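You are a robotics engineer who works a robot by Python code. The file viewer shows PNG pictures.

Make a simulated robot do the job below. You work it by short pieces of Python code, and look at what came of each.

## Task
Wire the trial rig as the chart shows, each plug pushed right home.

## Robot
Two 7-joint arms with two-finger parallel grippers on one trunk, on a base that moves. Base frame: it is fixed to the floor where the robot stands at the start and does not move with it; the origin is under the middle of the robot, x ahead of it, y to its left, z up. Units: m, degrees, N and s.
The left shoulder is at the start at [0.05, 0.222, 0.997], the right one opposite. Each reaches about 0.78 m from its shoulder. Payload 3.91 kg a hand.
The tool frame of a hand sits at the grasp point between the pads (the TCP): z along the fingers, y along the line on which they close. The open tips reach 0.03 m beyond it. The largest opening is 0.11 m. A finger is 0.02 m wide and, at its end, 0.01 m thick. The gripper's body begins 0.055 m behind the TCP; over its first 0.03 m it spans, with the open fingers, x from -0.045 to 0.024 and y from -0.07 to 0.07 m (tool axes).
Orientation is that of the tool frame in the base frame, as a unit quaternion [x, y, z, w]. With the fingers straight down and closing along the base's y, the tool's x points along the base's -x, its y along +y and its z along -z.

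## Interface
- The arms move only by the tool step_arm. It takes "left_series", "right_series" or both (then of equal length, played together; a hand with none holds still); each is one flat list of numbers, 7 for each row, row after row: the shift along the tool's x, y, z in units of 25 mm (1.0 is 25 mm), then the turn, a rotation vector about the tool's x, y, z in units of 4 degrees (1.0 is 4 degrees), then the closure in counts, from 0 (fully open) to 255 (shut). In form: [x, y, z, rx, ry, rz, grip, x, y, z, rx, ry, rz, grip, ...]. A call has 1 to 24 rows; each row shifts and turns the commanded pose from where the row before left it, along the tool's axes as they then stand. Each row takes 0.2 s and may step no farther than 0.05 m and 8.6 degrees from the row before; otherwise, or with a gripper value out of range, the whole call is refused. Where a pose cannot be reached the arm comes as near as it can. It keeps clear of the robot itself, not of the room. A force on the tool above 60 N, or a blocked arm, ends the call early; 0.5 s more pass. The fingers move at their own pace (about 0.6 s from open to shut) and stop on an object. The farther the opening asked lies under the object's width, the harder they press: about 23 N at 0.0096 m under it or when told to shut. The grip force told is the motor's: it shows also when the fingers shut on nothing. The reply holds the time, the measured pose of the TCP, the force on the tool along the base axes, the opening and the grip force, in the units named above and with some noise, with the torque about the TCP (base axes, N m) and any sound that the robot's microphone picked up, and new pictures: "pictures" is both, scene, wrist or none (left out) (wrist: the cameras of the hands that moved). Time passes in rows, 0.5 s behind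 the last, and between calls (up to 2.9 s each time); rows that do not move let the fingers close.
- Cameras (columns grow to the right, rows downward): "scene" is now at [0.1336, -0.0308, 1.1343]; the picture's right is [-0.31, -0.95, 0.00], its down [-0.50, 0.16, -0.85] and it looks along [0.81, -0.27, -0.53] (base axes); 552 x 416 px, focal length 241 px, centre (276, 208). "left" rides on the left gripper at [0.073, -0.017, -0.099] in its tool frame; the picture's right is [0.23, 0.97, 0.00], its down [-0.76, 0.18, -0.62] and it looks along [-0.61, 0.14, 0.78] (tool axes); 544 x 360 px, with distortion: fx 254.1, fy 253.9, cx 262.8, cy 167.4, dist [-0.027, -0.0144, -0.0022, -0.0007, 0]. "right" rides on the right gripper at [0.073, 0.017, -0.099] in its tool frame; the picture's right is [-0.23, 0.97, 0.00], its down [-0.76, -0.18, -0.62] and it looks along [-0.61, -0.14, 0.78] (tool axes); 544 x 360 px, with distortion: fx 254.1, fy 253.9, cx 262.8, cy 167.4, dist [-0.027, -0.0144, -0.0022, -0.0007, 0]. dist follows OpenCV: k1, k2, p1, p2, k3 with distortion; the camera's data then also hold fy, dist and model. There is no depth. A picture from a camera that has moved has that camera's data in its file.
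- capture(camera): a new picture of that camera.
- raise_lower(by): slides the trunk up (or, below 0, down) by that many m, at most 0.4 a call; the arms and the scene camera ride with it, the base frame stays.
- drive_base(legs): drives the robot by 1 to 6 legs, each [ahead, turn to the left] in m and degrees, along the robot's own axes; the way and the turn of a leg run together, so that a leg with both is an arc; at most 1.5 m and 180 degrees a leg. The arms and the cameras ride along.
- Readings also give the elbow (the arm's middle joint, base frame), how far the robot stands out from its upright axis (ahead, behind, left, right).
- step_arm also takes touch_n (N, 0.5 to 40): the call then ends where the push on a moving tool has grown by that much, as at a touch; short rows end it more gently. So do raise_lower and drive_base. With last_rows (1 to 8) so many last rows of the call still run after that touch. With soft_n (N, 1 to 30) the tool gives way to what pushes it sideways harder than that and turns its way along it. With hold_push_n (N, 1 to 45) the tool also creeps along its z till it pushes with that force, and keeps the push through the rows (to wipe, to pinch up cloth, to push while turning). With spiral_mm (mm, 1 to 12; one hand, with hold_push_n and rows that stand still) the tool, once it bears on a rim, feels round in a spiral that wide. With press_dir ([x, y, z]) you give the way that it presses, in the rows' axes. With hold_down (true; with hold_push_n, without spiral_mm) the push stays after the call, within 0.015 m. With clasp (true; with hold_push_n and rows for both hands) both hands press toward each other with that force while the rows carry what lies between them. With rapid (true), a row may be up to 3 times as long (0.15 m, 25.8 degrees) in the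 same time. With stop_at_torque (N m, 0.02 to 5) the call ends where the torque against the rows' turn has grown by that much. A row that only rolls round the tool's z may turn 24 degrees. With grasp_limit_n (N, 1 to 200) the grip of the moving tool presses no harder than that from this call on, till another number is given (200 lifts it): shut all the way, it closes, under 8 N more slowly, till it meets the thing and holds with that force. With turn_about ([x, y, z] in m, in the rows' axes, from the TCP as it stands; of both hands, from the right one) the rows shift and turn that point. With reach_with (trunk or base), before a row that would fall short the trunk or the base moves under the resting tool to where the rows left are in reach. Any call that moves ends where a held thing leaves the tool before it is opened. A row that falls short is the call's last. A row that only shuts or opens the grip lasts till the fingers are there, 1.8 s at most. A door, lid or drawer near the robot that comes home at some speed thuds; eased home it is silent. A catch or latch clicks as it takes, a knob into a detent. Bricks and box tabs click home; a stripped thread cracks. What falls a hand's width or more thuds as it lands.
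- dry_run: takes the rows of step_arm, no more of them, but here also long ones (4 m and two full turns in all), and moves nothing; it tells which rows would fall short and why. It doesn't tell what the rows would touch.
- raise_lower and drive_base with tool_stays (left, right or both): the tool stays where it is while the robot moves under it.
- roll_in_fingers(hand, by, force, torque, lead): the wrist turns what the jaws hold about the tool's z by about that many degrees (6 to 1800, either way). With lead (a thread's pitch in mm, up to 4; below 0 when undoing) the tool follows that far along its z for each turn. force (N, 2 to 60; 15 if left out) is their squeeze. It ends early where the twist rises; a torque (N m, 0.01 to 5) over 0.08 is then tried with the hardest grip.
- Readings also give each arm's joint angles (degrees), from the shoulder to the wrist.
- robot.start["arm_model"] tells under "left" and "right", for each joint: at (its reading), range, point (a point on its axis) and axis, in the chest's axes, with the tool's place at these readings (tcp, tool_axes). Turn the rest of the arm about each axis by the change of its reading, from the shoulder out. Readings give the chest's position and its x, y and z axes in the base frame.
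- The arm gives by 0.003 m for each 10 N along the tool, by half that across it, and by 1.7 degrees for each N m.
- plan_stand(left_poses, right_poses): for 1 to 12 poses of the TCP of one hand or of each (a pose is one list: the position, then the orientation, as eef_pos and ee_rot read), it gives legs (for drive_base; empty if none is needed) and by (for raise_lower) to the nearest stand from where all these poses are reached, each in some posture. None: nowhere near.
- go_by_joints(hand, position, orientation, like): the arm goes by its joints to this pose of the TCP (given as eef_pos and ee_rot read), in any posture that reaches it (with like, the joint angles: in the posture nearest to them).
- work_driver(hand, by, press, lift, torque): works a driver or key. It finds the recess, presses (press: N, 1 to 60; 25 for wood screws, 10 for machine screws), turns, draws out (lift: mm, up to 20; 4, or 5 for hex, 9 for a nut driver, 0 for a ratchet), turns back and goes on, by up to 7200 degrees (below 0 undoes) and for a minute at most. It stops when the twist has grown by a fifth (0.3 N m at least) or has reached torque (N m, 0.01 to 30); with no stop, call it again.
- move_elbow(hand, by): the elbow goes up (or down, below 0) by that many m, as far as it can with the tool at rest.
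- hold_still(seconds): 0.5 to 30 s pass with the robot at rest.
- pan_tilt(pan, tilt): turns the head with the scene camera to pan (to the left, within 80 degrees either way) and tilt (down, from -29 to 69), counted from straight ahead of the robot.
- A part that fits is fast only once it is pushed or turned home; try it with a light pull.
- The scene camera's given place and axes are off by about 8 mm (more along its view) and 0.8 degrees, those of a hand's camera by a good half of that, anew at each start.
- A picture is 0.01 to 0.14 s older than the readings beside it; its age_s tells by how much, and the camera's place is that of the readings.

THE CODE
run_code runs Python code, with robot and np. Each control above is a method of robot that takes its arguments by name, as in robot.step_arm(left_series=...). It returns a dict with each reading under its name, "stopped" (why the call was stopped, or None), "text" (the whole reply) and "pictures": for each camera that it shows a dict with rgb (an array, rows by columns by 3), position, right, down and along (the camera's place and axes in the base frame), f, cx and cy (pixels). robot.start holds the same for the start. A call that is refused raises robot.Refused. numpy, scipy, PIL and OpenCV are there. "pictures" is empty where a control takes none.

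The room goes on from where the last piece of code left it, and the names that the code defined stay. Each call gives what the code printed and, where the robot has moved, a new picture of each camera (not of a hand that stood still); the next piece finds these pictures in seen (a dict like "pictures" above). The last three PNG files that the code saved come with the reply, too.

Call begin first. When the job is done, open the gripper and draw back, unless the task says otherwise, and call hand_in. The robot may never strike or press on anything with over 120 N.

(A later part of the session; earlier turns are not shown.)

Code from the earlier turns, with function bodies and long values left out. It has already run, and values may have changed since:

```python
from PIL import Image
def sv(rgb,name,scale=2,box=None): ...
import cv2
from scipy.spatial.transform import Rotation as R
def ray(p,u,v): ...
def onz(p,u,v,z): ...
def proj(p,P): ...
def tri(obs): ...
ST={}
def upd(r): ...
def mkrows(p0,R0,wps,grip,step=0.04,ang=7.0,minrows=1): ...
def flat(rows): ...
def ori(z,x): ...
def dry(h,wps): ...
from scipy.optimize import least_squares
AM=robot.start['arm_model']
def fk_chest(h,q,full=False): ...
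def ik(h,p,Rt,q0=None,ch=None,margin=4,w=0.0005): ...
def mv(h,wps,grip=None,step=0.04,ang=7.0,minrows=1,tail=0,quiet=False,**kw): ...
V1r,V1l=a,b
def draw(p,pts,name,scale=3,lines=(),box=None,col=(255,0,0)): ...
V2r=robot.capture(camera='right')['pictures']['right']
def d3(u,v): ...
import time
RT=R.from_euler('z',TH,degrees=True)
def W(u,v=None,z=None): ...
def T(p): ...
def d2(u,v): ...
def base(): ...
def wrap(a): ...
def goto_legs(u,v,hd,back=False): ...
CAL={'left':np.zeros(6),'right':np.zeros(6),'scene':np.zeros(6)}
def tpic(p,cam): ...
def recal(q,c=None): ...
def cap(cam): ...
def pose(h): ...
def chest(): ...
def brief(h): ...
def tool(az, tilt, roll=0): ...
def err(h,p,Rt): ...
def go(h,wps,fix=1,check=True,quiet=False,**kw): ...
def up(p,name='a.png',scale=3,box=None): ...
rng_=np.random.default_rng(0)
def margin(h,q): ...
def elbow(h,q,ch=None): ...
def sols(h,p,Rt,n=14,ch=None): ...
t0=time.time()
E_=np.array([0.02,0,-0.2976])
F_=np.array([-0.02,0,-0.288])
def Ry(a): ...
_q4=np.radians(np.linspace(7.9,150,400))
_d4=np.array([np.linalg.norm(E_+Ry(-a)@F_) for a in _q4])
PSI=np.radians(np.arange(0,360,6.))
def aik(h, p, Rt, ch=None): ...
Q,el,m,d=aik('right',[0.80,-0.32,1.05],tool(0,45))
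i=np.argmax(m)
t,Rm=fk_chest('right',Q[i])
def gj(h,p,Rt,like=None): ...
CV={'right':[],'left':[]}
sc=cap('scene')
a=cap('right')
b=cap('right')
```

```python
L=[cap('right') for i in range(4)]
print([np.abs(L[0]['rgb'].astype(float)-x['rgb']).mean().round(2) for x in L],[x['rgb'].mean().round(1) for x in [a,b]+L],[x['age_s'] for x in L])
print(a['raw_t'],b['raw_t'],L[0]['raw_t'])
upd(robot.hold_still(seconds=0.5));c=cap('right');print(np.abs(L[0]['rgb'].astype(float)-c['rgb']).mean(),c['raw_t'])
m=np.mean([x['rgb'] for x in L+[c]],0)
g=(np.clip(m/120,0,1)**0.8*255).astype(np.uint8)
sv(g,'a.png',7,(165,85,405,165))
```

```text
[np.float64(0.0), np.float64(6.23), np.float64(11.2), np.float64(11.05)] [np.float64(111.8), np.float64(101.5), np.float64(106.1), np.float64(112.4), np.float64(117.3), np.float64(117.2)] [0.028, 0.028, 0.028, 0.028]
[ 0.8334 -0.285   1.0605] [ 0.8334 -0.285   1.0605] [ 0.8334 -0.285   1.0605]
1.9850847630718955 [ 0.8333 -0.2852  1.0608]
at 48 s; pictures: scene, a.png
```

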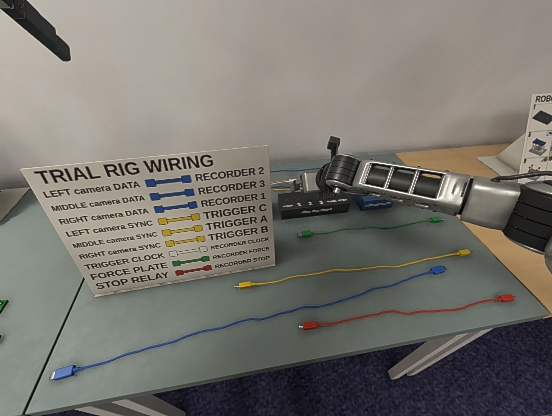

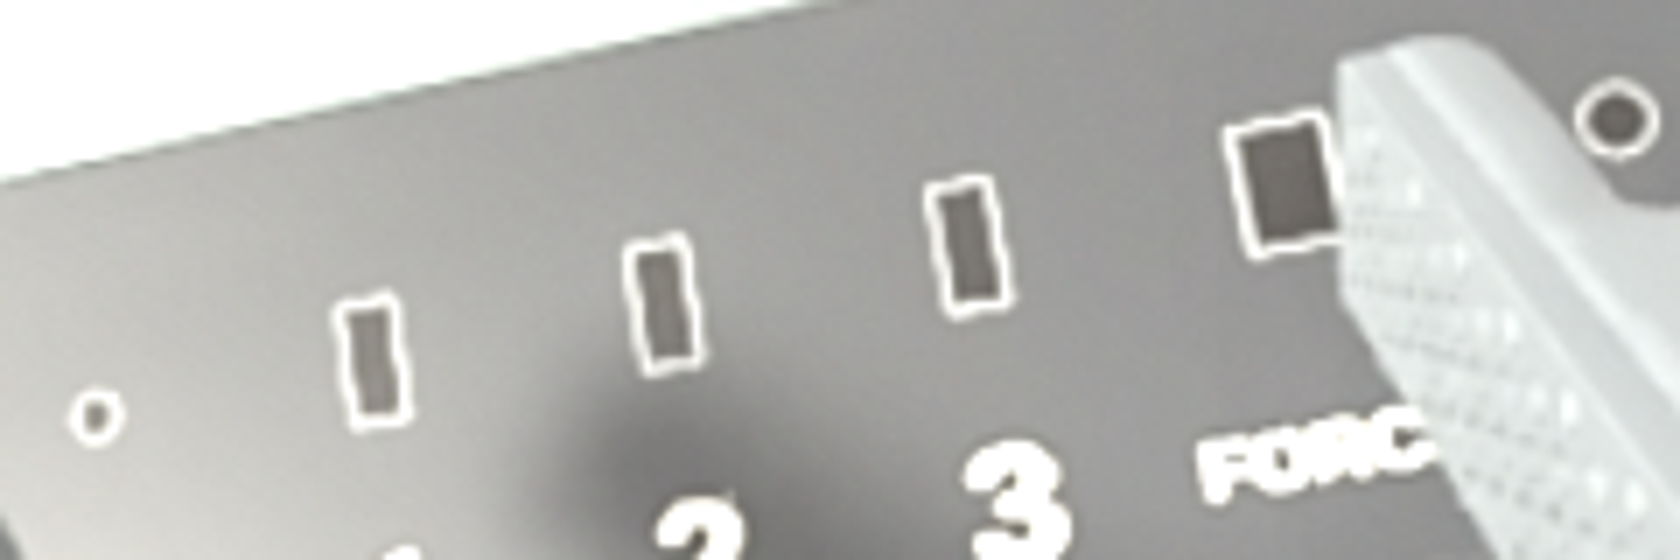

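```python
ZT=0.822
OBS={'table':([0.474,-2,0.78],[1.16,2,ZT]),'wall':([1.16,-2,0],[2,2,3]),
 'chart':([0.68,-0.125,ZT],[0.81,0.31,1.125]),
 'cams':([0.862,0.06,ZT],[0.95,0.30,0.912]),'trig':([0.855,-0.11,ZT],[0.925,0.03,0.868]),'rec':([0.852,-0.385,ZT],[0.922,-0.17,0.868]),
 'force':([0.845,-0.535,ZT],[0.935,-0.44,0.875]),'stop':([0.845,-0.65,ZT],[0.93,-0.575,0.872])}
def handpts(h,op=0.11):
    sg=-1 if h=='left' else 1;P=[]
    for s_ in(-1,1):
        for x in(-0.01,0.01):
            for z in(0.03,0.01):
                for y in(op/2,op/2+0.01):P.append([x,s_*y,z,0])
            for z in(-0.02,-0.055):P.append([x,s_*(op/2+0.015),z,0])
    for x in(-0.045,0.024):
        for y in np.linspace(-0.07,0.07,5):
            for z in(-0.055,-0.085):P.append([x,y,z,0])
    P+=[[-0.01,0,-0.11,0.048],[0,0,-0.15,0.045],[0,0,-0.19,0.05],[0.082,sg*0.017,-0.111,0.028]]
    return np.array(P)
def sdf(P,lo,hi):
    lo=np.array(lo);hi=np.array(hi);q=np.maximum(lo-P,P-hi)
    return np.linalg.norm(np.maximum(q,0),axis=-1)+np.minimum(q.max(-1),0)
def clear(h,p,Rt,el=None,op=0.11,skip=(),fingers=True):
    H=handpts(h,op)
    if not fingers: H=H[24:]
    P=np.array(p)+Rt.apply(H[:,:3]);rad=H[:,3]
    if el is not None:
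        w=np.array(p)+Rt.apply([0,0,-0.19]);k=np.linspace(0,1,8)[:,None]
        P=np.r_[P,w*(1-k)+k*el];rad=np.r_[rad,np.linspace(0.045,0.06,8)]
    d={n:(sdf(P,*b)-rad).min() for n,b in OBS.items() if n not in skip}
    n=min(d,key=d.get);return round(d[n],4),n
def pathclear(h,wps,op=None,**kw):
    p0,R0=pose(h);el=T(ST[h+'_elbow']);best=(9,'')
    op=ST[h+'_opening'] if op is None else op
    for p1,R1 in wps:
        p1=np.array(p1,float);rv=(R0.inv()*R1).as_rotvec()
        for k in np.linspace(0,1,9)[1:]:
            p=p0+(p1-p0)*k;Rt=R0*R.from_rotvec(rv*k)
            Q,e,m,d=aik(h,p,Rt)
            if len(e): el=e[np.argmin(np.linalg.norm(e-el,axis=1))]
            best=min(best,clear(h,p,Rt,el,op,**kw))
        p0,R0=p1,R1
    return best
def look(h,target,Rt,dist,vpix=110):
    # TCP pose that puts target at the picture's column cx,row vpix at this distance
    sg=-1 if h=='left' else 1
    c=np.array([0.073,sg*0.017,-0.099]);al=np.array([-0.61,-sg*0.14,0.78]);dn=np.array([-0.76,-sg*0.18,-0.62])
    d=al+dn*(vpix-167)/254;d/=np.linalg.norm(d)
    return np.array(target)-Rt.apply(c+d*dist)
def rest(): upd(robot.hold_still(seconds=0.5))
def safego(h,wps,minc=0.02,**kw):
    c=pathclear(h,wps)
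    if c[0]<minc: raise RuntimeError('clearance %s'%(c,))
    return go(h,wps,**kw)
views=[(0,25,0,0.22),(0,60,0,0.24),(35,40,0,0.24),(70,35,0,0.26),(0,40,40,0.26),(-30,40,0,0.25),(0,40,-40,0.26),(0,35,0,0.34)]
for az,tl,ro,ds in views:
    Rt=tool(az,tl,ro);p=look('right',[0.89,-0.28,0.866],Rt,ds,90)
    try:
        safego('right',[(p,Rt)],fix=0,quiet=True);rest();CV['right'].append(cap('right'))
    except RuntimeError as ex: print(az,tl,ro,ex)
CV['right'][0]=c
def sheet(pics,name='a.png',cols=3,box=(0,0,544,240),scale=1):
    ims=[cv2.resize(p['rgb'][box[1]:box[3],box[0]:box[2]],None,fx=scale,fy=scale,interpolation=cv2.INTER_CUBIC) for p in pics]
    while len(ims)%cols: ims.append(np.zeros_like(ims[0]))
    Image.fromarray(np.vstack([np.hstack(ims[i:i+cols]) for i in range(0,len(ims),cols)])).save(name)
sheet(CV['right']);brief('right')
```

```text
DRY: right hand would fall short: row 2 (row 2: joint 5 at its end (1 is at the shoulder); short by 0.016 m and 8.0 degrees; another posture of the arm reaches the last pose; with reach_with the robot looks for a place from which the rows are in reach)
0 60 0 not in reach
-30 40 0 clearance (np.float64(0.0111), 'chart')
right t 64.7 p [ 0.8067 -0.2893  1.0727] z [ 0.572 -0.006 -0.821] x [0.821 0.002 0.572] F [ 0.4 -0.4  0.3] M [ 0.02  0.02 -0.01] open 0.11 gf 0.1 J [  82   50  -82   98 -122   70   52] elb [ 0.488 -0.487  1.218] stopped None
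at 65 s; pictures: scene, right, a.png
```

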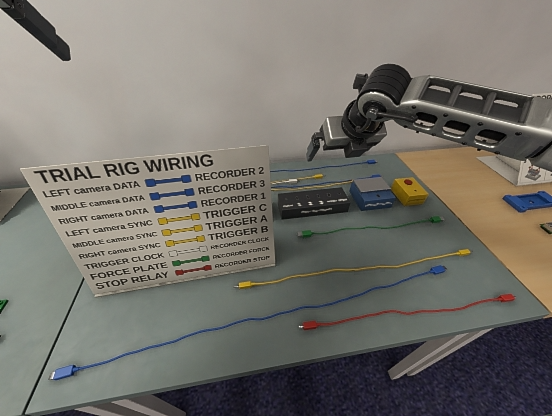

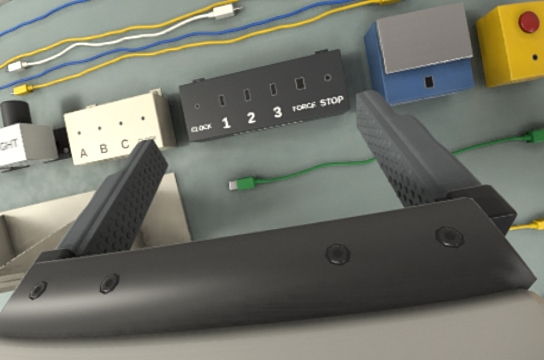

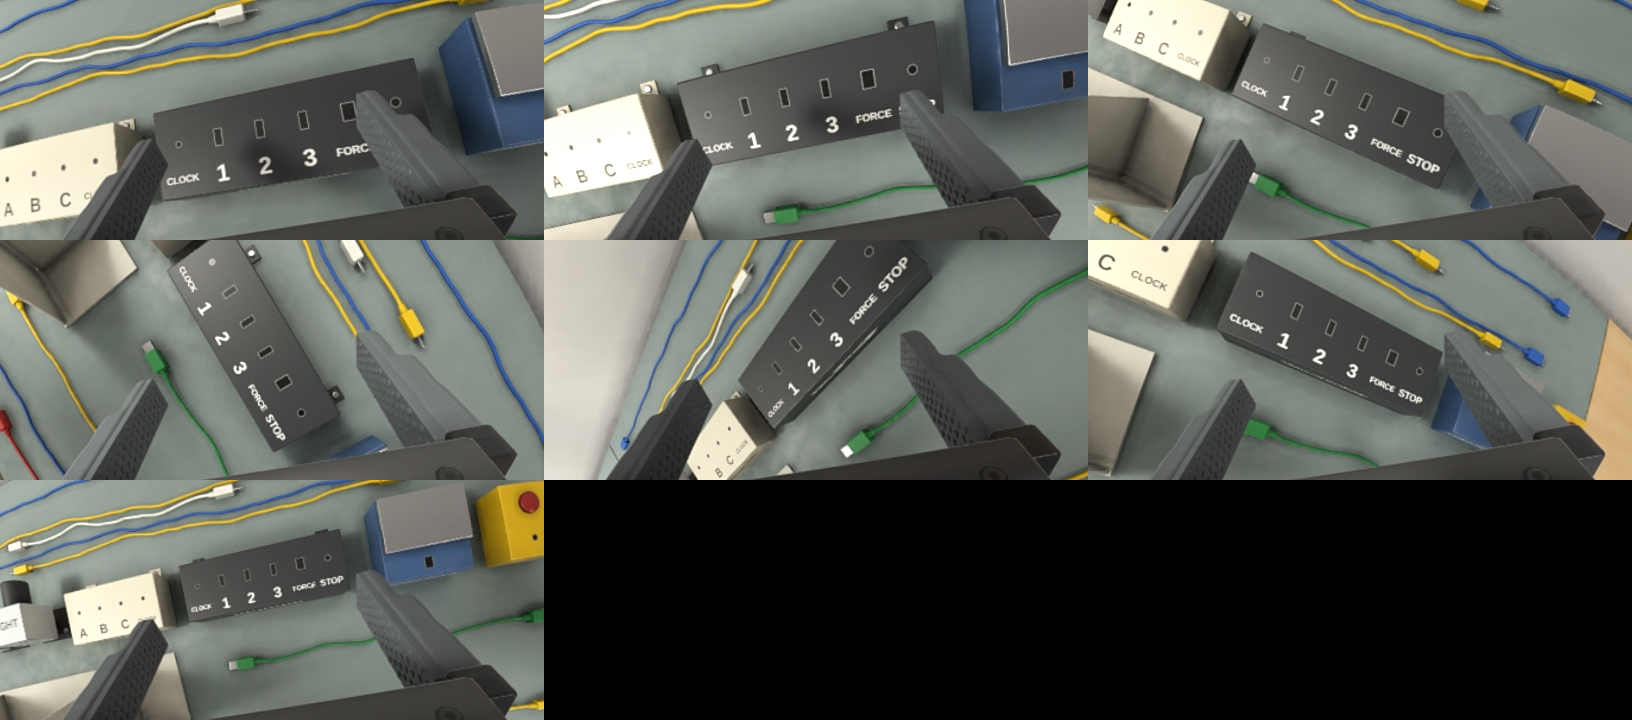

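```python
from scipy import ndimage as ndi, signal
def rect(p,c,e1,e2,w,h,res):
    a=np.arange(-w,w+1e-9,res);b=np.arange(-h,h+1e-9,res)
    A,B=np.meshgrid(a,b);P=np.array(c)+A[...,None]*np.array(e1)+B[...,None]*np.array(e2)
    uv=proj(p,P.reshape(-1,3)).reshape(A.shape+(2,)).astype(np.float32)
    dep=(P-p['position'])@p['along'];Pc=P-p['position']
    bad=(dep<=0)|(np.hypot(Pc@p['right'],Pc@p['down'])>1.5*dep);uv[bad]=-10
    return cv2.remap(p['rgb'],uv[...,0],uv[...,1],cv2.INTER_CUBIC)
E1=np.array([0,-1.,0]);E2=np.array([-1.,0,0])   # top view: right=-v, down=-u
def symc(p,c,e1=E1,e2=E2,w=0.011,res=0.0002,it=3):
    c=np.array(c,float)
    for k in range(it):
        g=rect(p,c,e1,e2,w,w,res).astype(float).mean(2)
        g=g-ndi.gaussian_filter(g,0.003/res)
        n=g.shape[0];yy,xx=np.mgrid[:n,:n]-(n-1)/2
        g*=np.clip((n/2-np.hypot(xx,yy))/(n*0.1),0,1)
        cv_=signal.fftconvolve(g,g);i,j=np.unravel_index(np.argmax(cv_),cv_.shape)
        q=cv_[i,j]/(g*g).sum()
        di=0.5*(cv_[i-1,j]-cv_[i+1,j])/(cv_[i-1,j]-2*cv_[i,j]+cv_[i+1,j]);dj=0.5*(cv_[i,j-1]-cv_[i,j+1])/(cv_[i,j-1]-2*cv_[i,j]+cv_[i,j+1])
        c=c+((j+dj)-(n-1))/2*res*np.array(e1)+((i+di)-(n-1))/2*res*np.array(e2)
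    return c,q
v6=CV['right'][6];v0=CV['right'][0];v3=CV['right'][3]
guess={'rCLK':(197,106),'r1':(222,101),'r2':(247,95),'r3':(273,89),'rF':(300,83),'rS':(327,77),'tA':(79,133),'tB':(100,128),'tC':(121,123),'tCLK':(143,118),'fp':(429,82),'sr':(535,57)}
print(tri([(v0,259.5,128),(v3,247,81),(v6,247,95)]))
SK={k:onz(v6,*uv,0.866) for k,uv in guess.items()}
FMASK={}
def fmask(h):
    m=np.zeros((360,544),np.uint8)
    if h=='right': poly=[(0,285),(50,245),(105,172),(143,136),(156,136),(171,164),(135,242),(398,203),(353,128),(354,90),(376,86),(398,110),(416,112),(486,181),(520,212),(544,280),(544,360),(0,360)]
    else: poly=[(0,188),(28,178),(92,115),(116,112),(135,90),(160,92),(161,132),(112,204),(382,240),(342,162),(354,134),(368,134),(405,172),(458,243),(505,322),(544,322),(544,360),(0,360)]
    cv2.fillPoly(m,[np.array(poly)],1);return cv2.dilate(m,np.ones((3,3)))>0
for h in('left','right'):FMASK[h]=fmask(h)
def visible(p,c,r=0.009,e1=E1,e2=E2):
    if (np.array(c)-p['position'])@p['along']<0.05:return False
    P=[np.array(c)+r*(a*np.array(e1)+b*np.array(e2)) for a in(-1,0,1) for b in(-1,0,1)]
    Pc=np.array(c)-p['position']
    if np.hypot(Pc@p['right'],Pc@p['down'])>1.4*(Pc@p['along']):return False
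    for u,v in proj(p,P):
        if not(1<u<542 and 1<v<358) or FMASK[p['cam']][int(v),int(u)]:return False
    return True
def detect(pics,pts,qmin=0.85,**kw):
    O=[]
    for i,p in enumerate(pics):
        for k,c in pts.items():
            if visible(p,c):
                c2,q=symc(p,c,**kw)
                if q>qmin and np.linalg.norm(c2-c)<0.007:O.append((i,k,proj(p,c2)[0],q))
    return O
def bundle(h,pics,O,pts,fixed=False,sp=0.0003,sr=0.001):
    ks=sorted({o[1] for o in O if sum(x[1]==o[1] for x in O)>=2 or fixed});O=[o for o in O if o[1] in ks];n=len(pics)
    def f(x):
        c=x[:6];X={k:(pts[k] if fixed else x[6+6*n+3*j:9+6*n+3*j]) for j,k in enumerate(ks)};out=[]
        for i,p in enumerate(pics):
            d=x[6+6*i:12+6*i];q=recal(dict(p),c+d)
            oo=[o for o in O if o[0]==i]
            if oo: out+=list((proj(q,[X[o[1]] for o in oo])-np.array([o[2] for o in oo])).ravel()/0.25)
            out+=list(d[:3]/sr)+list(d[3:]/sp)
        return np.r_[out,c[:3]/0.01,c[3:]/0.005]
    x0=np.r_[CAL[h],np.zeros(6*n),[] if fixed else np.ravel([pts[k] for k in ks])]
    s_=least_squares(f,x0,x_scale=0.001,loss='soft_l1');x=s_.x
    cov=np.linalg.inv(s_.jac.T@s_.jac)
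    print('cal',x[:6],'sd',np.sqrt(np.diag(cov))[:6],'rms',np.sqrt(np.mean(s_.fun**2)),len(O))
    print('per-view',np.abs(x[6:6+6*n].reshape(n,6)).max(0))
    return x[:6],({} if fixed else {k:x[6+6*n+3*j:9+6*n+3*j] for j,k in enumerate(ks)})
O=detect(CV['right'],SK);print([(o[0],o[1],round(o[3],2)) for o in O])
c_,X=bundle('right',CV['right'],O,SK)
for k in X:print(k,X[k])
```

```text
(array([ 0.8855, -0.2626,  0.8764]), [0.001305321490154536, 0.0027614640178280515, 0.0018706751120795664])
[(0, 'rCLK', np.float64(0.97)), (0, 'r1', np.float64(0.92)), (0, 'r2', np.float64(0.96)), (0, 'r3', np.float64(0.97)), (0, 'tB', np.float64(0.99)), (0, 'tC', np.float64(1.0)), (0, 'tCLK', np.float64(1.0)), (1, 'rCLK', np.float64(0.97)), (1, 'r1', np.float64(0.97)), (1, 'r2', np.float64(0.95)), (1, 'r3', np.float64(0.93)), (1, 'rF', np.float64(0.95)), (1, 'rS', np.float64(0.98)), (1, 'tB', np.float64(0.99)), (1, 'tC', np.float64(1.0)), (1, 'tCLK', np.float64(0.98)), (1, 'fp', np.float64(0.97)), (2, 'rCLK', np.float64(0.91)), (2, 'r1', np.float64(0.96)), (2, 'r2', np.float64(0.98)), (2, 'r3', np.float64(0.96)), (2, 'rF', np.float64(0.97)), (2, 'tC', np.float64(0.99)), (2, 'tCLK', np.float64(0.99)), (3, 'rCLK', np.float64(0.98)), (3, 'r1', np.float64(0.96)), (3, 'r2', np.float64(0.96)), (3, 'r3', np.float64(0.96)), (3, 'rF', np.float64(0.97)), (4, 'rCLK', np.float64(0.93)), (4, 'r1', np.float64(0.96)), (4, 'r2', np.float64(0.93)), (4, 'r3', np.float64(0.92)), (4, 'rF', np.float64(0.98)), (4, 'tA', np.float64(0.99)), (4, 'tB', np.float64(0.97)), (4, 'tC', np.float64(0.99)), (4, 'tCLK', np.float64(0.99)), (5, 'rCLK', np.float64(0.98)), (5, 'r1', np.float64(0.97)), (5, 'r2', np.float64(0.98)), (5, 'r3', np.float64(0.95)), (5, 'rF', np.float64(0.95)), (5, 'rS', np.float64(0.93)), (6, 'rCLK',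 np.float64(0.91)), (6, 'r1', np.float64(0.94)), (6, 'r2', np.float64(0.95)), (6, 'r3', np.float64(0.95)), (6, 'rF', np.float64(0.95)), (6, 'rS', np.float64(0.93)), (6, 'tA', np.float64(0.99)), (6, 'tB', np.float64(0.99)), (6, 'tC', np.float64(1.0)), (6, 'tCLK', np.float64(1.0)), (6, 'fp', np.float64(0.96))]
cal [-0.0013  0.0013  0.0039  0.0057 -0.0012  0.006 ] sd [0.0024 0.0044 0.0063 0.001  0.0007 0.0016] rms 0.5399584824120046 55
per-view [0.0012 0.0012 0.0013 0.0008 0.0003 0.001 ]
fp [ 0.8561 -0.4827  0.8646]
r1 [ 0.8884 -0.2315  0.8623]
r2 [ 0.8882 -0.2656  0.8621]
r3 [ 0.8879 -0.2997  0.8619]
rCLK [ 0.8887 -0.1974  0.8624]
rF [ 0.8876 -0.3339  0.8618]
rS [ 0.8872 -0.368   0.8618]
tA [ 0.8903 -0.0159  0.8629]
tB [ 0.8901 -0.0496  0.8622]
tC [ 0.8899 -0.0837  0.8621]
tCLK [ 0.8897 -0.1175  0.8617]
at 65 s; pictures: none, as the robot has not moved
```

```python
CAL['right']=c_.copy();SK.update(X);SK['sr']=np.array([0.866,-0.612,0.862])
for p in CV['right']:recal(p)
n0=len(CV['right'])
views=[([0.87,-0.50,0.866],0,40,0,0.24),([0.87,-0.55,0.866],-45,40,0,0.22),([0.87,-0.45,0.866],-80,35,0,0.25),([0.87,-0.55,0.866],0,20,0,0.22),([0.86,-0.52,0.866],45,40,0,0.22),([0.87,-0.40,0.866],60,55,0,0.24),([0.87,-0.40,0.866],10,30,-60,0.24),([0.87,-0.45,0.866],-10,30,60,0.24)]
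for tg,az,tl,ro,ds in views:
    Rt=tool(az,tl,ro);p=look('right',tg,Rt,ds,90)
    try:
        safego('right',[(p,Rt)],fix=0,quiet=True);rest();CV['right'].append(cap('right'))
    except RuntimeError as ex: print(az,tl,ro,ex)
sheet(CV['right'][n0:]);brief('right')
O=detect(CV['right'],SK)
c_,X=bundle('right',CV['right'],O,SK)
for k in X:print(k,X[k],sum(o[1]==k for o in O))
```

```text
DRY: right hand would fall short: row 3 (row 3: the arm is stretched; short by 0.007 m and 10.0 degrees; the last pose is in reach with the trunk moved by -0.1 m; with reach_with the robot looks for a place from which the rows are in reach)
45 40 0 not in reach
DRY: right hand would fall short: row 4 (row 4: the arm is stretched; short by 0.012 m and 13.0 degrees; the last pose is in reach with the trunk moved by -0.1 m; with reach_with the robot looks for a place from which the rows are in reach)
60 55 0 not in reach
right t 82.9 p [ 0.8104 -0.4534  0.975 ] z [ 0.493 -0.088 -0.866] x [ 0.277 -0.927  0.253] F [0.5 0.9 0.8] M [ 0.01 -0.02 -0.01] open 0.11 gf 0.1 J [  58   57  -61   80 -123   62   92] elb [ 0.439 -0.51   1.155] stopped None
cal [ 0.0006  0.0007  0.0073  0.0056 -0.0017  0.0071] sd [0.0019 0.0019 0.0015 0.0005 0.0005 0.0007] rms 0.6450054528488226 79
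per-view [0.0016 0.0015 0.0014 0.0009 0.0013 0.0007]
fp [ 0.856  -0.4821  0.864 ] 8
r1 [ 0.8891 -0.2318  0.8628] 8
r2 [ 0.8887 -0.2657  0.8626] 8
r3 [ 0.8883 -0.2996  0.8625] 9
rCLK [ 0.8895 -0.1979  0.8628] 7
rF [ 0.8879 -0.3336  0.8624] 10
rS [ 0.8875 -0.3676  0.8622] 8
sr [ 0.8604 -0.6122  0.8636] 4
tA [ 0.8919 -0.0169  0.863 ] 2
tB [ 0.8916 -0.0504  0.8622] 5
tC [ 0.8911 -0.0845  0.8623] 5
tCLK [ 0.8908 -0.1183  0.862 ] 5
at 83 s; pictures: scene, right, a.png
```

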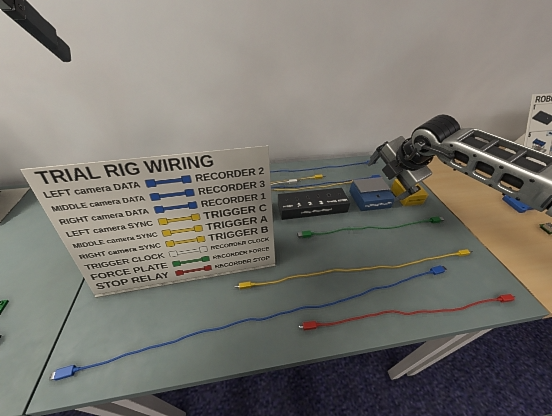

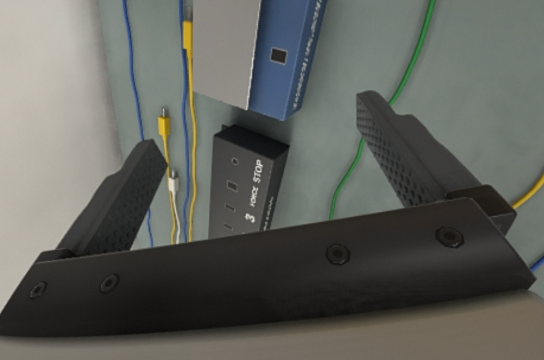

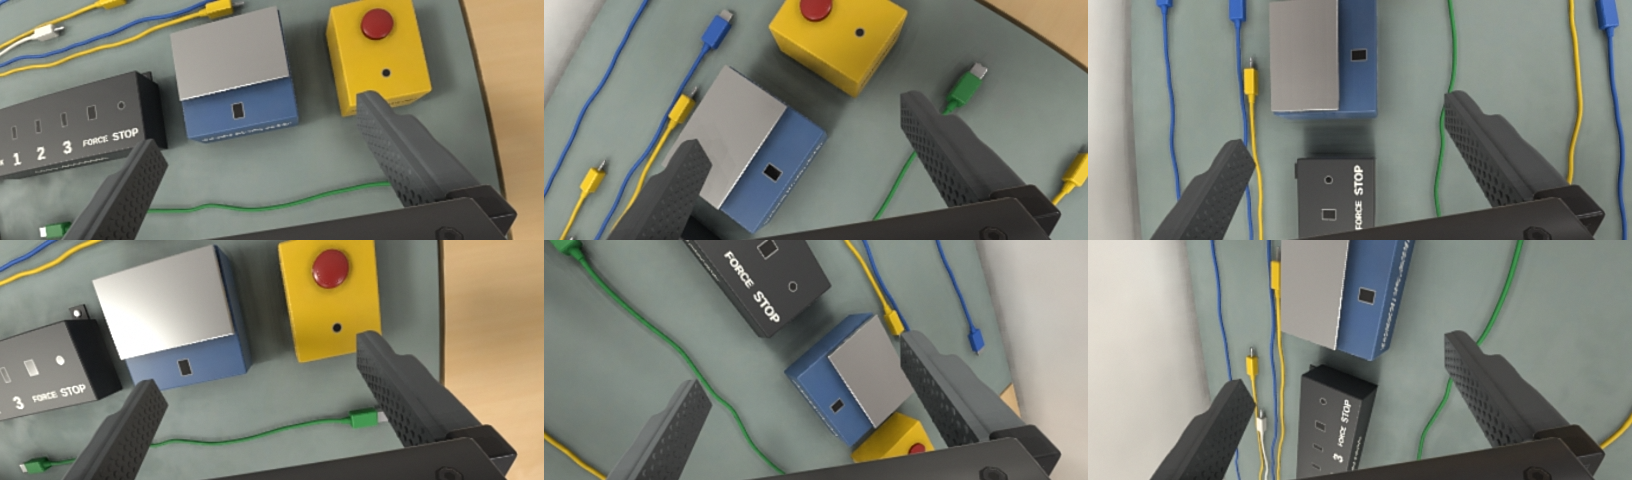

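```python
CAL['right']=c_.copy();SK.update(X)
for p in CV['right']:recal(p)
safego('right',[([0.70,-0.45,1.12],tool(0,35))],fix=0)
safego('left',[([0.70,0.45,1.28],tool(20,45))],fix=0)
upd(robot.pan_tilt(pan=35,tilt=42))
sc=cap('scene');lc=cap('left')
im=rect(sc,[0.82,0.6,ZT],E1,E2,0.6,0.4,0.001)
def grid(im,c,w,h,res,step=0.1,e1=E1,e2=E2):
    im=im.copy();c=np.array(c)
    for e,n,ax in((e1,w,0),(e2,h,1)):
        k=int(np.argmax(np.abs(e)));s_=np.sign(e[k])
        for val in np.arange(np.ceil((c[k]-n)/step)*step,c[k]+n,step):
            x=int(round(((val-c[k])*s_+n)/res))
            if ax==0: cv2.line(im,(x,0),(x,12),(255,0,0),1);cv2.putText(im,'%.2f'%val,(x+2,24),0,0.45,(255,0,0),1,cv2.LINE_AA);im[::6,min(x,im.shape[1]-1)]=(255,0,0)
            else: cv2.line(im,(0,x),(12,x),(255,0,0),1);cv2.putText(im,'%.2f'%val,(14,x-2),0,0.45,(255,0,0),1,cv2.LINE_AA);im[min(x,im.shape[0]-1),::6]=(255,0,0)
    return im
def top(p,c,w,h,res,name='a.png',step=0.1):
    im=grid(rect(p,c,E1,E2,w,h,res),c,w,h,res,step)
    if name: Image.fromarray(im).save(name)
    return im
top(sc,[0.82,0.6,ZT],0.6,0.4,0.001);
```

```text
right t 85.3 p [ 0.7009 -0.4513  1.122 ] z [ 0.573  0.003 -0.819] x [0.819 0.001 0.573] F [0.3 0.8 0.1] M [ 0.02  0.01 -0.01] open 0.11 gf 0.0 J [  64   84  -56  113 -105   67   29] elb [ 0.33  -0.564  1.235] stopped None
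left t 87.9 p [0.6983 0.4495 1.2748] z [ 0.662  0.238 -0.71 ] x [0.667 0.245 0.704] F [0.1 0.  0.1] M [ 0.    0.   -0.03] open 0.11 gf 0.0 J [  88   84  -55  101 -110   86   33] elb [0.339 0.469 1.253] stopped None
at 89 s; pictures: scene, right, left, a.png
```

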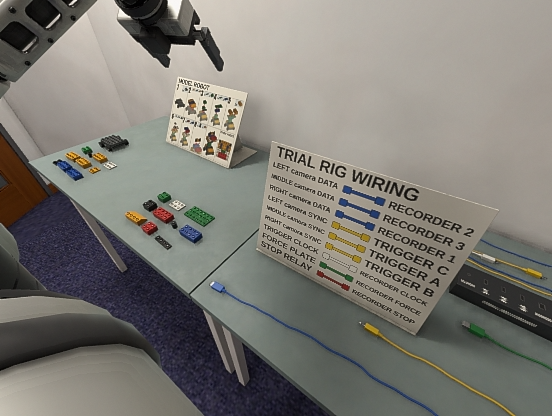

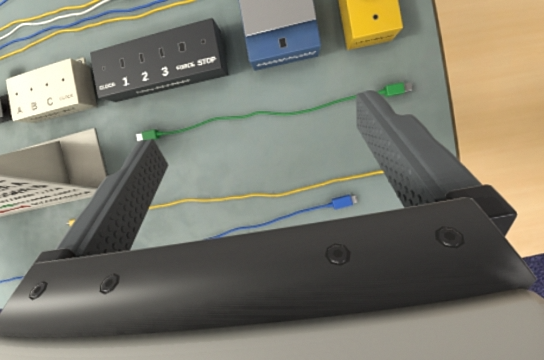

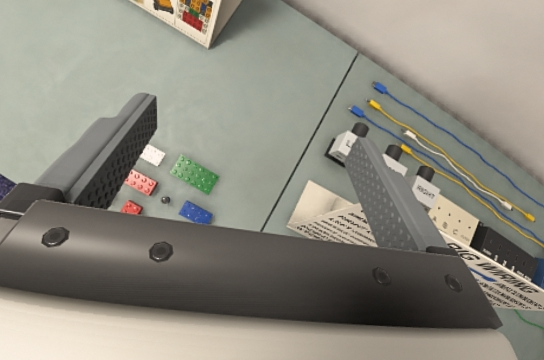

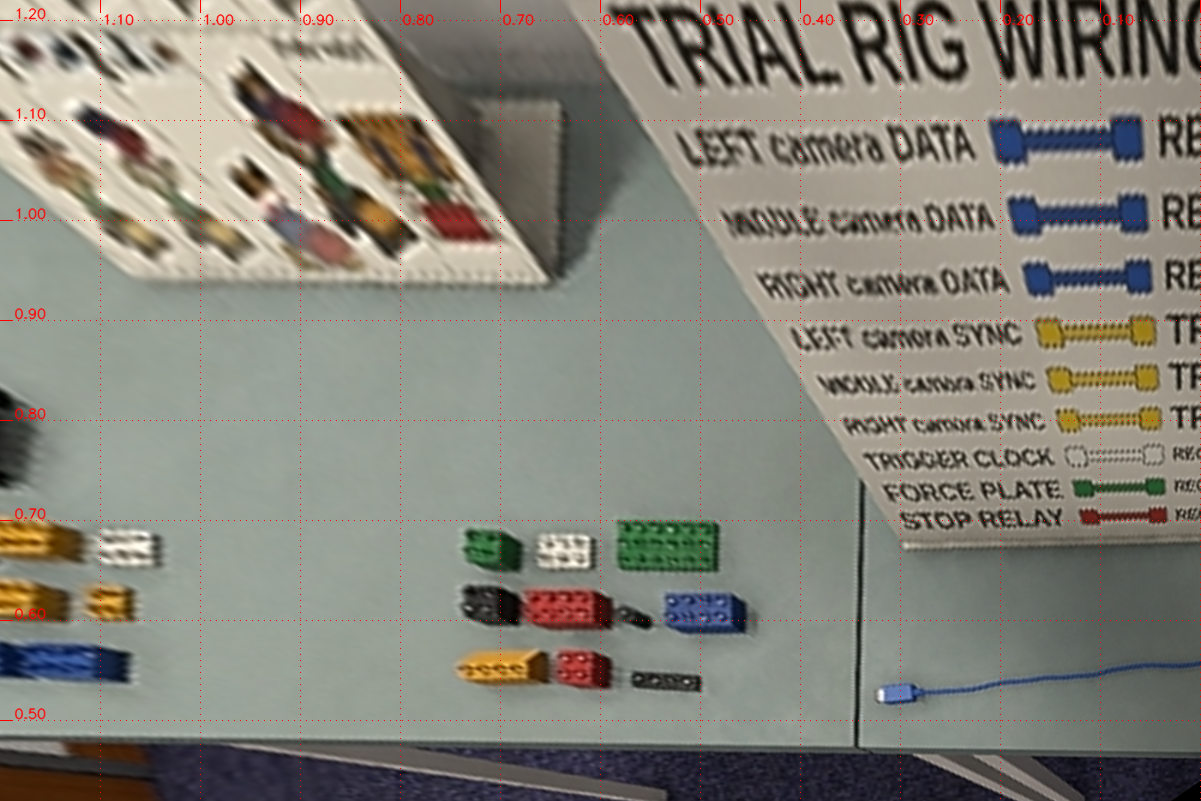

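```python
print(T(ST['left_eef_pos']))
CH=[]
for p,Rt in (([0.58,-0.25,1.2],tool(60,75)),([0.72,-0.12,1.32],tool(65,60))):
    safego('right',[(p,Rt)],fix=0);rest();CH.append(cap('right'))
sheet(CH,cols=1,scale=3,box=(0,0,544,230))
```

```text
[0.6981 0.4497 1.2749]
right t 92.8 p [ 0.5818 -0.2477  1.2007] z [ 0.482  0.836 -0.261] x [0.135 0.224 0.965] F [ 0.2 -0.1  0.1] M [-0.03 -0.    0.05] open 0.11 gf 0.0 J [ 80 100 -80 138 -32  27 -59] elb [ 0.246 -0.568  1.252] stopped None
right t 95.1 p [ 0.7204 -0.1254  1.3176] z [ 0.366  0.782 -0.504] x [0.212 0.457 0.864] F [ 0.1 -0.4  0.1] M [-0.02 -0.    0.01] open 0.11 gf 0.1 J [100  48 -70 101 -69  56  -9] elb [ 0.494 -0.478  1.287] stopped None
at 96 s; pictures: scene, right, a.png
```

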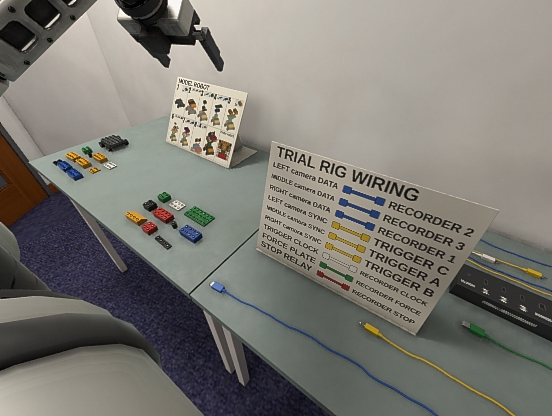

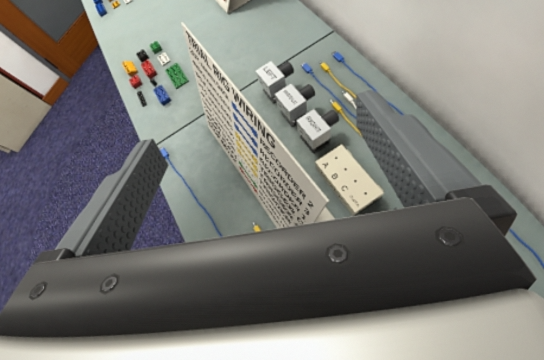

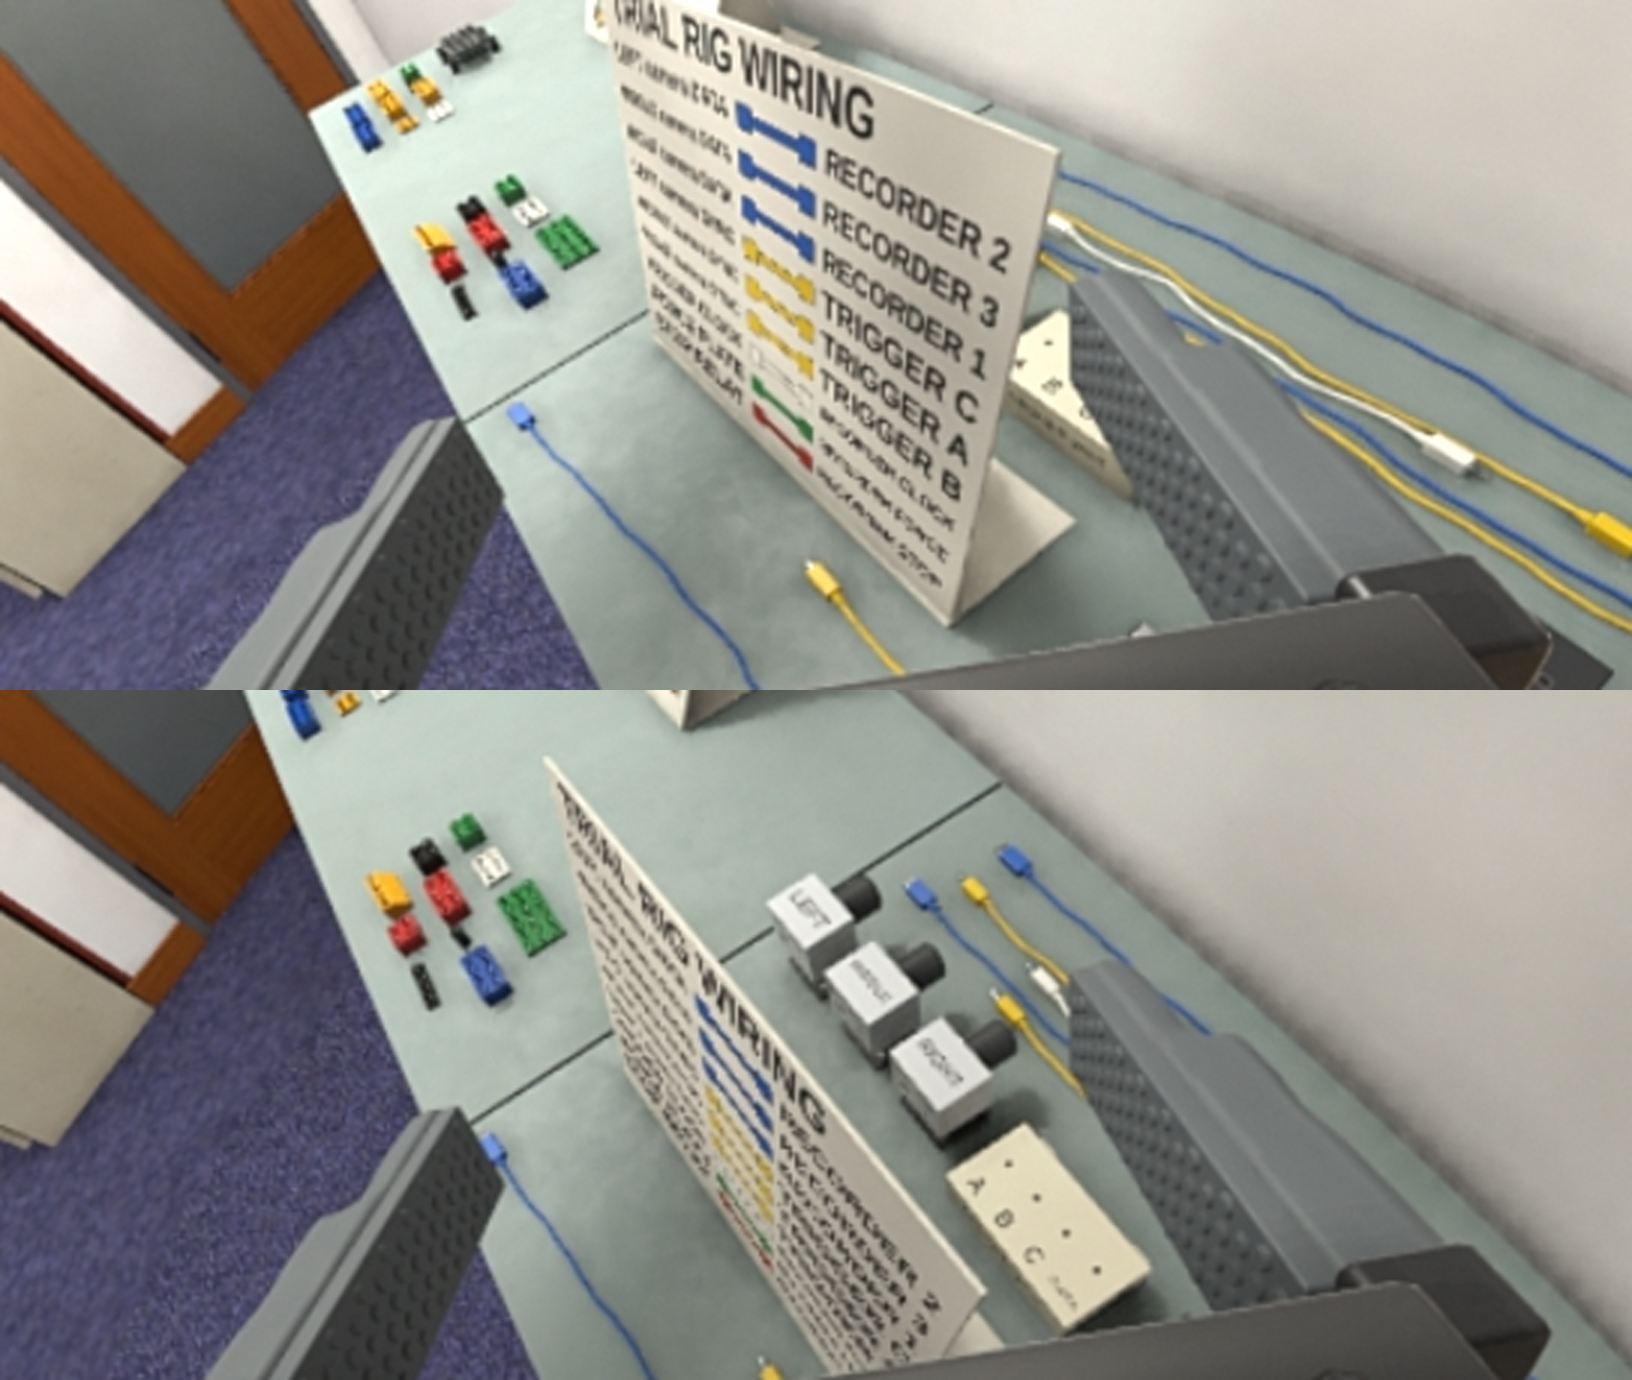

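```python
V2rt=tpic(V2r,'right');V1rt=tpic(V1r,'right')
TR,e=tri([(CH[0],*d3(1057,151)),(CH[1],*d3(981,1293-690)),(V2rt,*d3(290,10))]);print('TR',TR,e)
o,d=ray(CH[1],*d3(548,761-690));TL=o+d*(TR[2]-o[2])/d[2];print('TL',TL)
print('BR',tri([(CH[0],*d3(950,625)),(V2rt,*d3(588,380))]),'rearR',tri([(CH[0],*d3(1075,521)),(V2rt,*d3(582,233)),(V1rt,*d3(681,584))]))
print('BL',onz(CH[0],*d3(656,345),ZT),onz(V2rt,*d3(140,437),ZT))
safego('right',[([0.62,-0.35,1.25],tool(20,50))],fix=0)
mid=(TL+TR)/2;ed=(TL-TR)/np.linalg.norm(TL-TR);print(mid,ed)
nrm=np.cross(ed,[0,0,1.]);lean=np.radians(15.5)
zd=-np.cos(lean)*np.array([0,0,1.])-np.sin(lean)*nrm
for xs in (1,-1):
    Rg=ori(zd,xs*ed)
    for off in (-0.06,0.012):
        Q,el,m,d=aik('left',mid+zd*off,Rg)
        if len(Q): i=np.argmax(m);print(xs,off,Q[i].round(),el[i],m[i],d)
        else: print(xs,off,'none',d)
```

```text
TR [ 0.772  -0.1266  1.1182] [0.0013891082364797262, 0.000418223449655321, 0.0017876227291480575]
TL [0.7612 0.2864 1.1182]
BR (array([ 0.6954, -0.1232,  0.8118]), [0.0003614396647772367, 0.0003614396647774338]) rearR (array([ 0.8093, -0.1255,  0.8246]), [0.001535150005832868, 0.0009566974684913302, 0.000693833866949133])
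BL [0.6753 0.2828 0.822 ] [0.6822 0.2935 0.822 ]
right t 97.5 p [ 0.6183 -0.346   1.2504] z [ 0.721  0.261 -0.642] x [0.604 0.217 0.767] F [0. 0. 0.] M [-0.02 -0.    0.  ] open 0.11 gf 0.1 J [101  93 -68 134 -87  68  25] elb [ 0.282 -0.566  1.254] stopped None
[0.7666 0.0799 1.1182] [-0.0261  0.9997  0.    ]
1 -0.06 [ 114.    6. -130.   39.  -40.  102.  116.] [0.5645 0.1867 1.3538] 12.734799018279716 0.5654661380812549
1 0.012 [ 108.   14. -120.   56.  128.  -93.  -54.] [0.569  0.2292 1.3262] 21.628381700795913 0.5366428910458357
-1 -0.06 [ 114.    6. -130.   39.  140. -102.  116.] [0.5645 0.1867 1.3538] 12.734799018279716 0.5654661380812549
-1 0.012 [ 108.   14. -120.   56.  128.  -93.  126.] [0.569  0.2292 1.3262] 21.628381700795927 0.5366428910458357
at 97 s; pictures: scene, right
```

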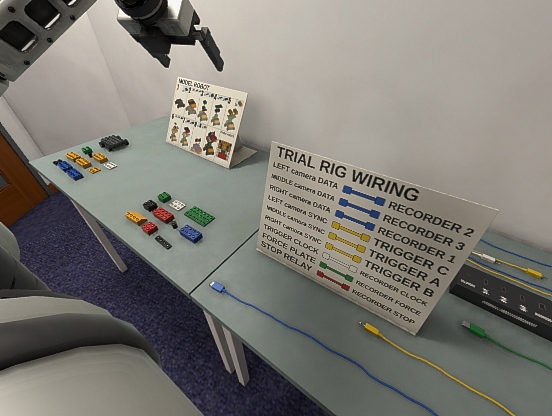

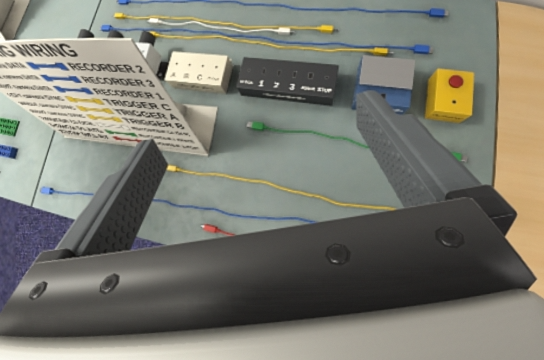

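```python
CHART0=dict(TL=TL.copy(),TR=TR.copy(),mid=mid.copy(),zd=zd.copy(),ed=ed.copy())
r=upd(robot.drive_base(legs=[[0,-25]]));print(r['stopped'],base(),ST['t'])
for xs in (1,-1):
  for sk in (0,0.4):
    Rg=ori(zd-sk*ed,xs*ed)
    for off in (-0.06,0.012):
        Q,el,m,d=aik('left',mid+zd*off,Rg)
        for br in (1,-1):
            ok=(Q[:,5]*br>0)&(Q[:,0]>0)
            if ok.any(): i=np.argmax(m*ok);print(xs,sk,off,Q[i].round(),el[i],m[i].round(),round(d,3))
brief('left')
```

```text
None [  0.2365  -0.0466 -25.    ] 99.5
1 0 -0.06 [ 129.   53. -127.   80.  -56.  100.  137.] [0.6155 0.271  1.3544] 15.0 0.475
1 0 -0.06 [ 129.   53. -127.   80.  124. -100.  -43.] [0.6155 0.271  1.3544] 15.0 0.475
1 0 0.012 [ 116.   60. -117.   90.  -65.   95.  143.] [0.6189 0.2931 1.3069] 20.0 0.444
1 0 0.012 [ 116.   60. -117.   90.  115.  -95.  -37.] [0.6189 0.2931 1.3069] 20.0 0.444
1 0.4 -0.06 [ 125.   66. -118.   83.  -51.   91.  136.] [0.5959 0.3209 1.3144] 24.0 0.464
1 0.4 -0.06 [ 125.   66. -118.   83.  129.  -91.  -44.] [0.5959 0.3209 1.3144] 24.0 0.464
1 0.4 0.012 [ 114.   72. -114.   92.  -57.   83.  137.] [0.5885 0.3382 1.2811] 32.0 0.435
1 0.4 0.012 [ 114.   72. -114.   92.  123.  -83.  -43.] [0.5885 0.3382 1.2811] 32.0 0.435
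-1 0 -0.06 [ 129.   53. -127.   80.  -56.  100.  -43.] [0.6155 0.271  1.3544] 15.0 0.475
-1 0 -0.06 [ 129.   53. -127.   80.  124. -100.  137.] [0.6155 0.271  1.3544] 15.0 0.475
-1 0 0.012 [ 116.   60. -117.   90.  -65.   95.  -37.] [0.6189 0.2931 1.3069] 20.0 0.444
-1 0 0.012 [ 116.   60. -117.   90.  115.  -95.  143.] [0.6189 0.2931 1.3069] 20.0 0.444
-1 0.4 -0.06 [ 125.   66. -118.   83.  -51.   91.  -44.] [0.5959 0.3209 1.3144] 24.0 0.464
-1 0.4 -0.06 [ 125.   66. -118.   83.  129.  -91.  136.] [0.5959 0.3209 1.3144] 24.0 0.464
-1 0.4 0.012 [ 114.   72. -114.   92.  -57.   83.  -43.] [0.5885 0.3382 1.2811] 32.0 0.435
-1 0.4 0.012 [ 114.   72. -114.   92.  123.  -83.  137.] [0.5885 0.3382 1.2811] 32.0 0.435
left t 99.5 p [0.8642 0.2118 1.2751] z [ 0.702 -0.059 -0.71 ] x [ 0.707 -0.057  0.704] F [-0.6  0.1 -0.5] M [0.   0.   0.01] open 0.11 gf 0.0 J [  90   84  -58  101 -110   85   33] elb [0.545 0.381 1.254] stopped None
at 99 s; pictures: scene, right, left
```

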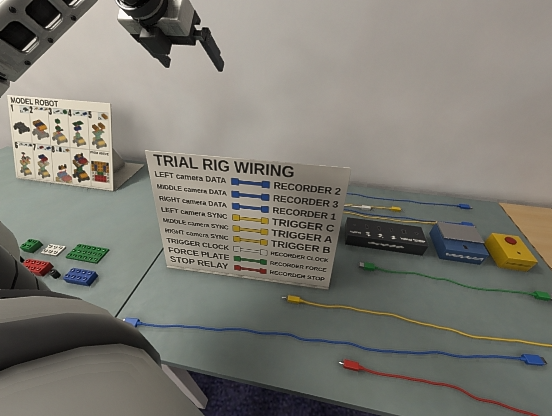

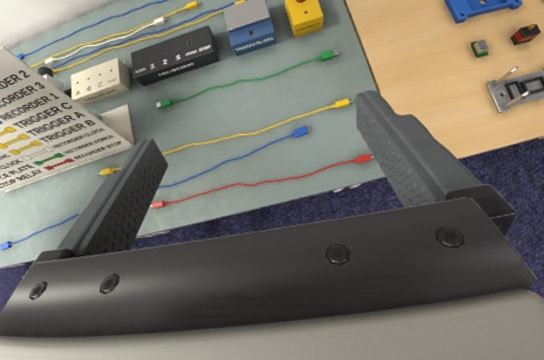

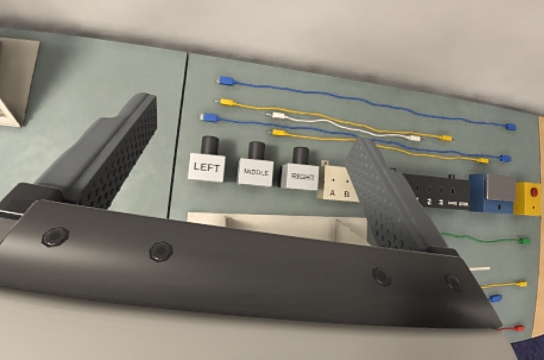

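```python
Rg=ori(zd-0.25*ed,-ed)
safego('left',[(mid+[0,0,0.12],Rg),(mid+zd*(-0.045),Rg)],minc=0.005,grip=130)
rest();a=cap('left');draw(a,[mid],'a.png',2,lines=[[TL+(TR-TL)*k for k in np.linspace(0.2,0.9,10)]])
```

```text
left t 104.4 p [0.78   0.0794 1.1598] z [-0.248 -0.257 -0.934] x [ 0.095 -0.966  0.24 ] F [-0.1 -0.2 -0.4] M [ 0.02  0.01 -0.02] open 0.0536 gf 0.0 J [ 96  65 -81  84 -67 104 -36] elb [0.613 0.31  1.263] stopped None
at 105 s; pictures: scene, left, a.png
```

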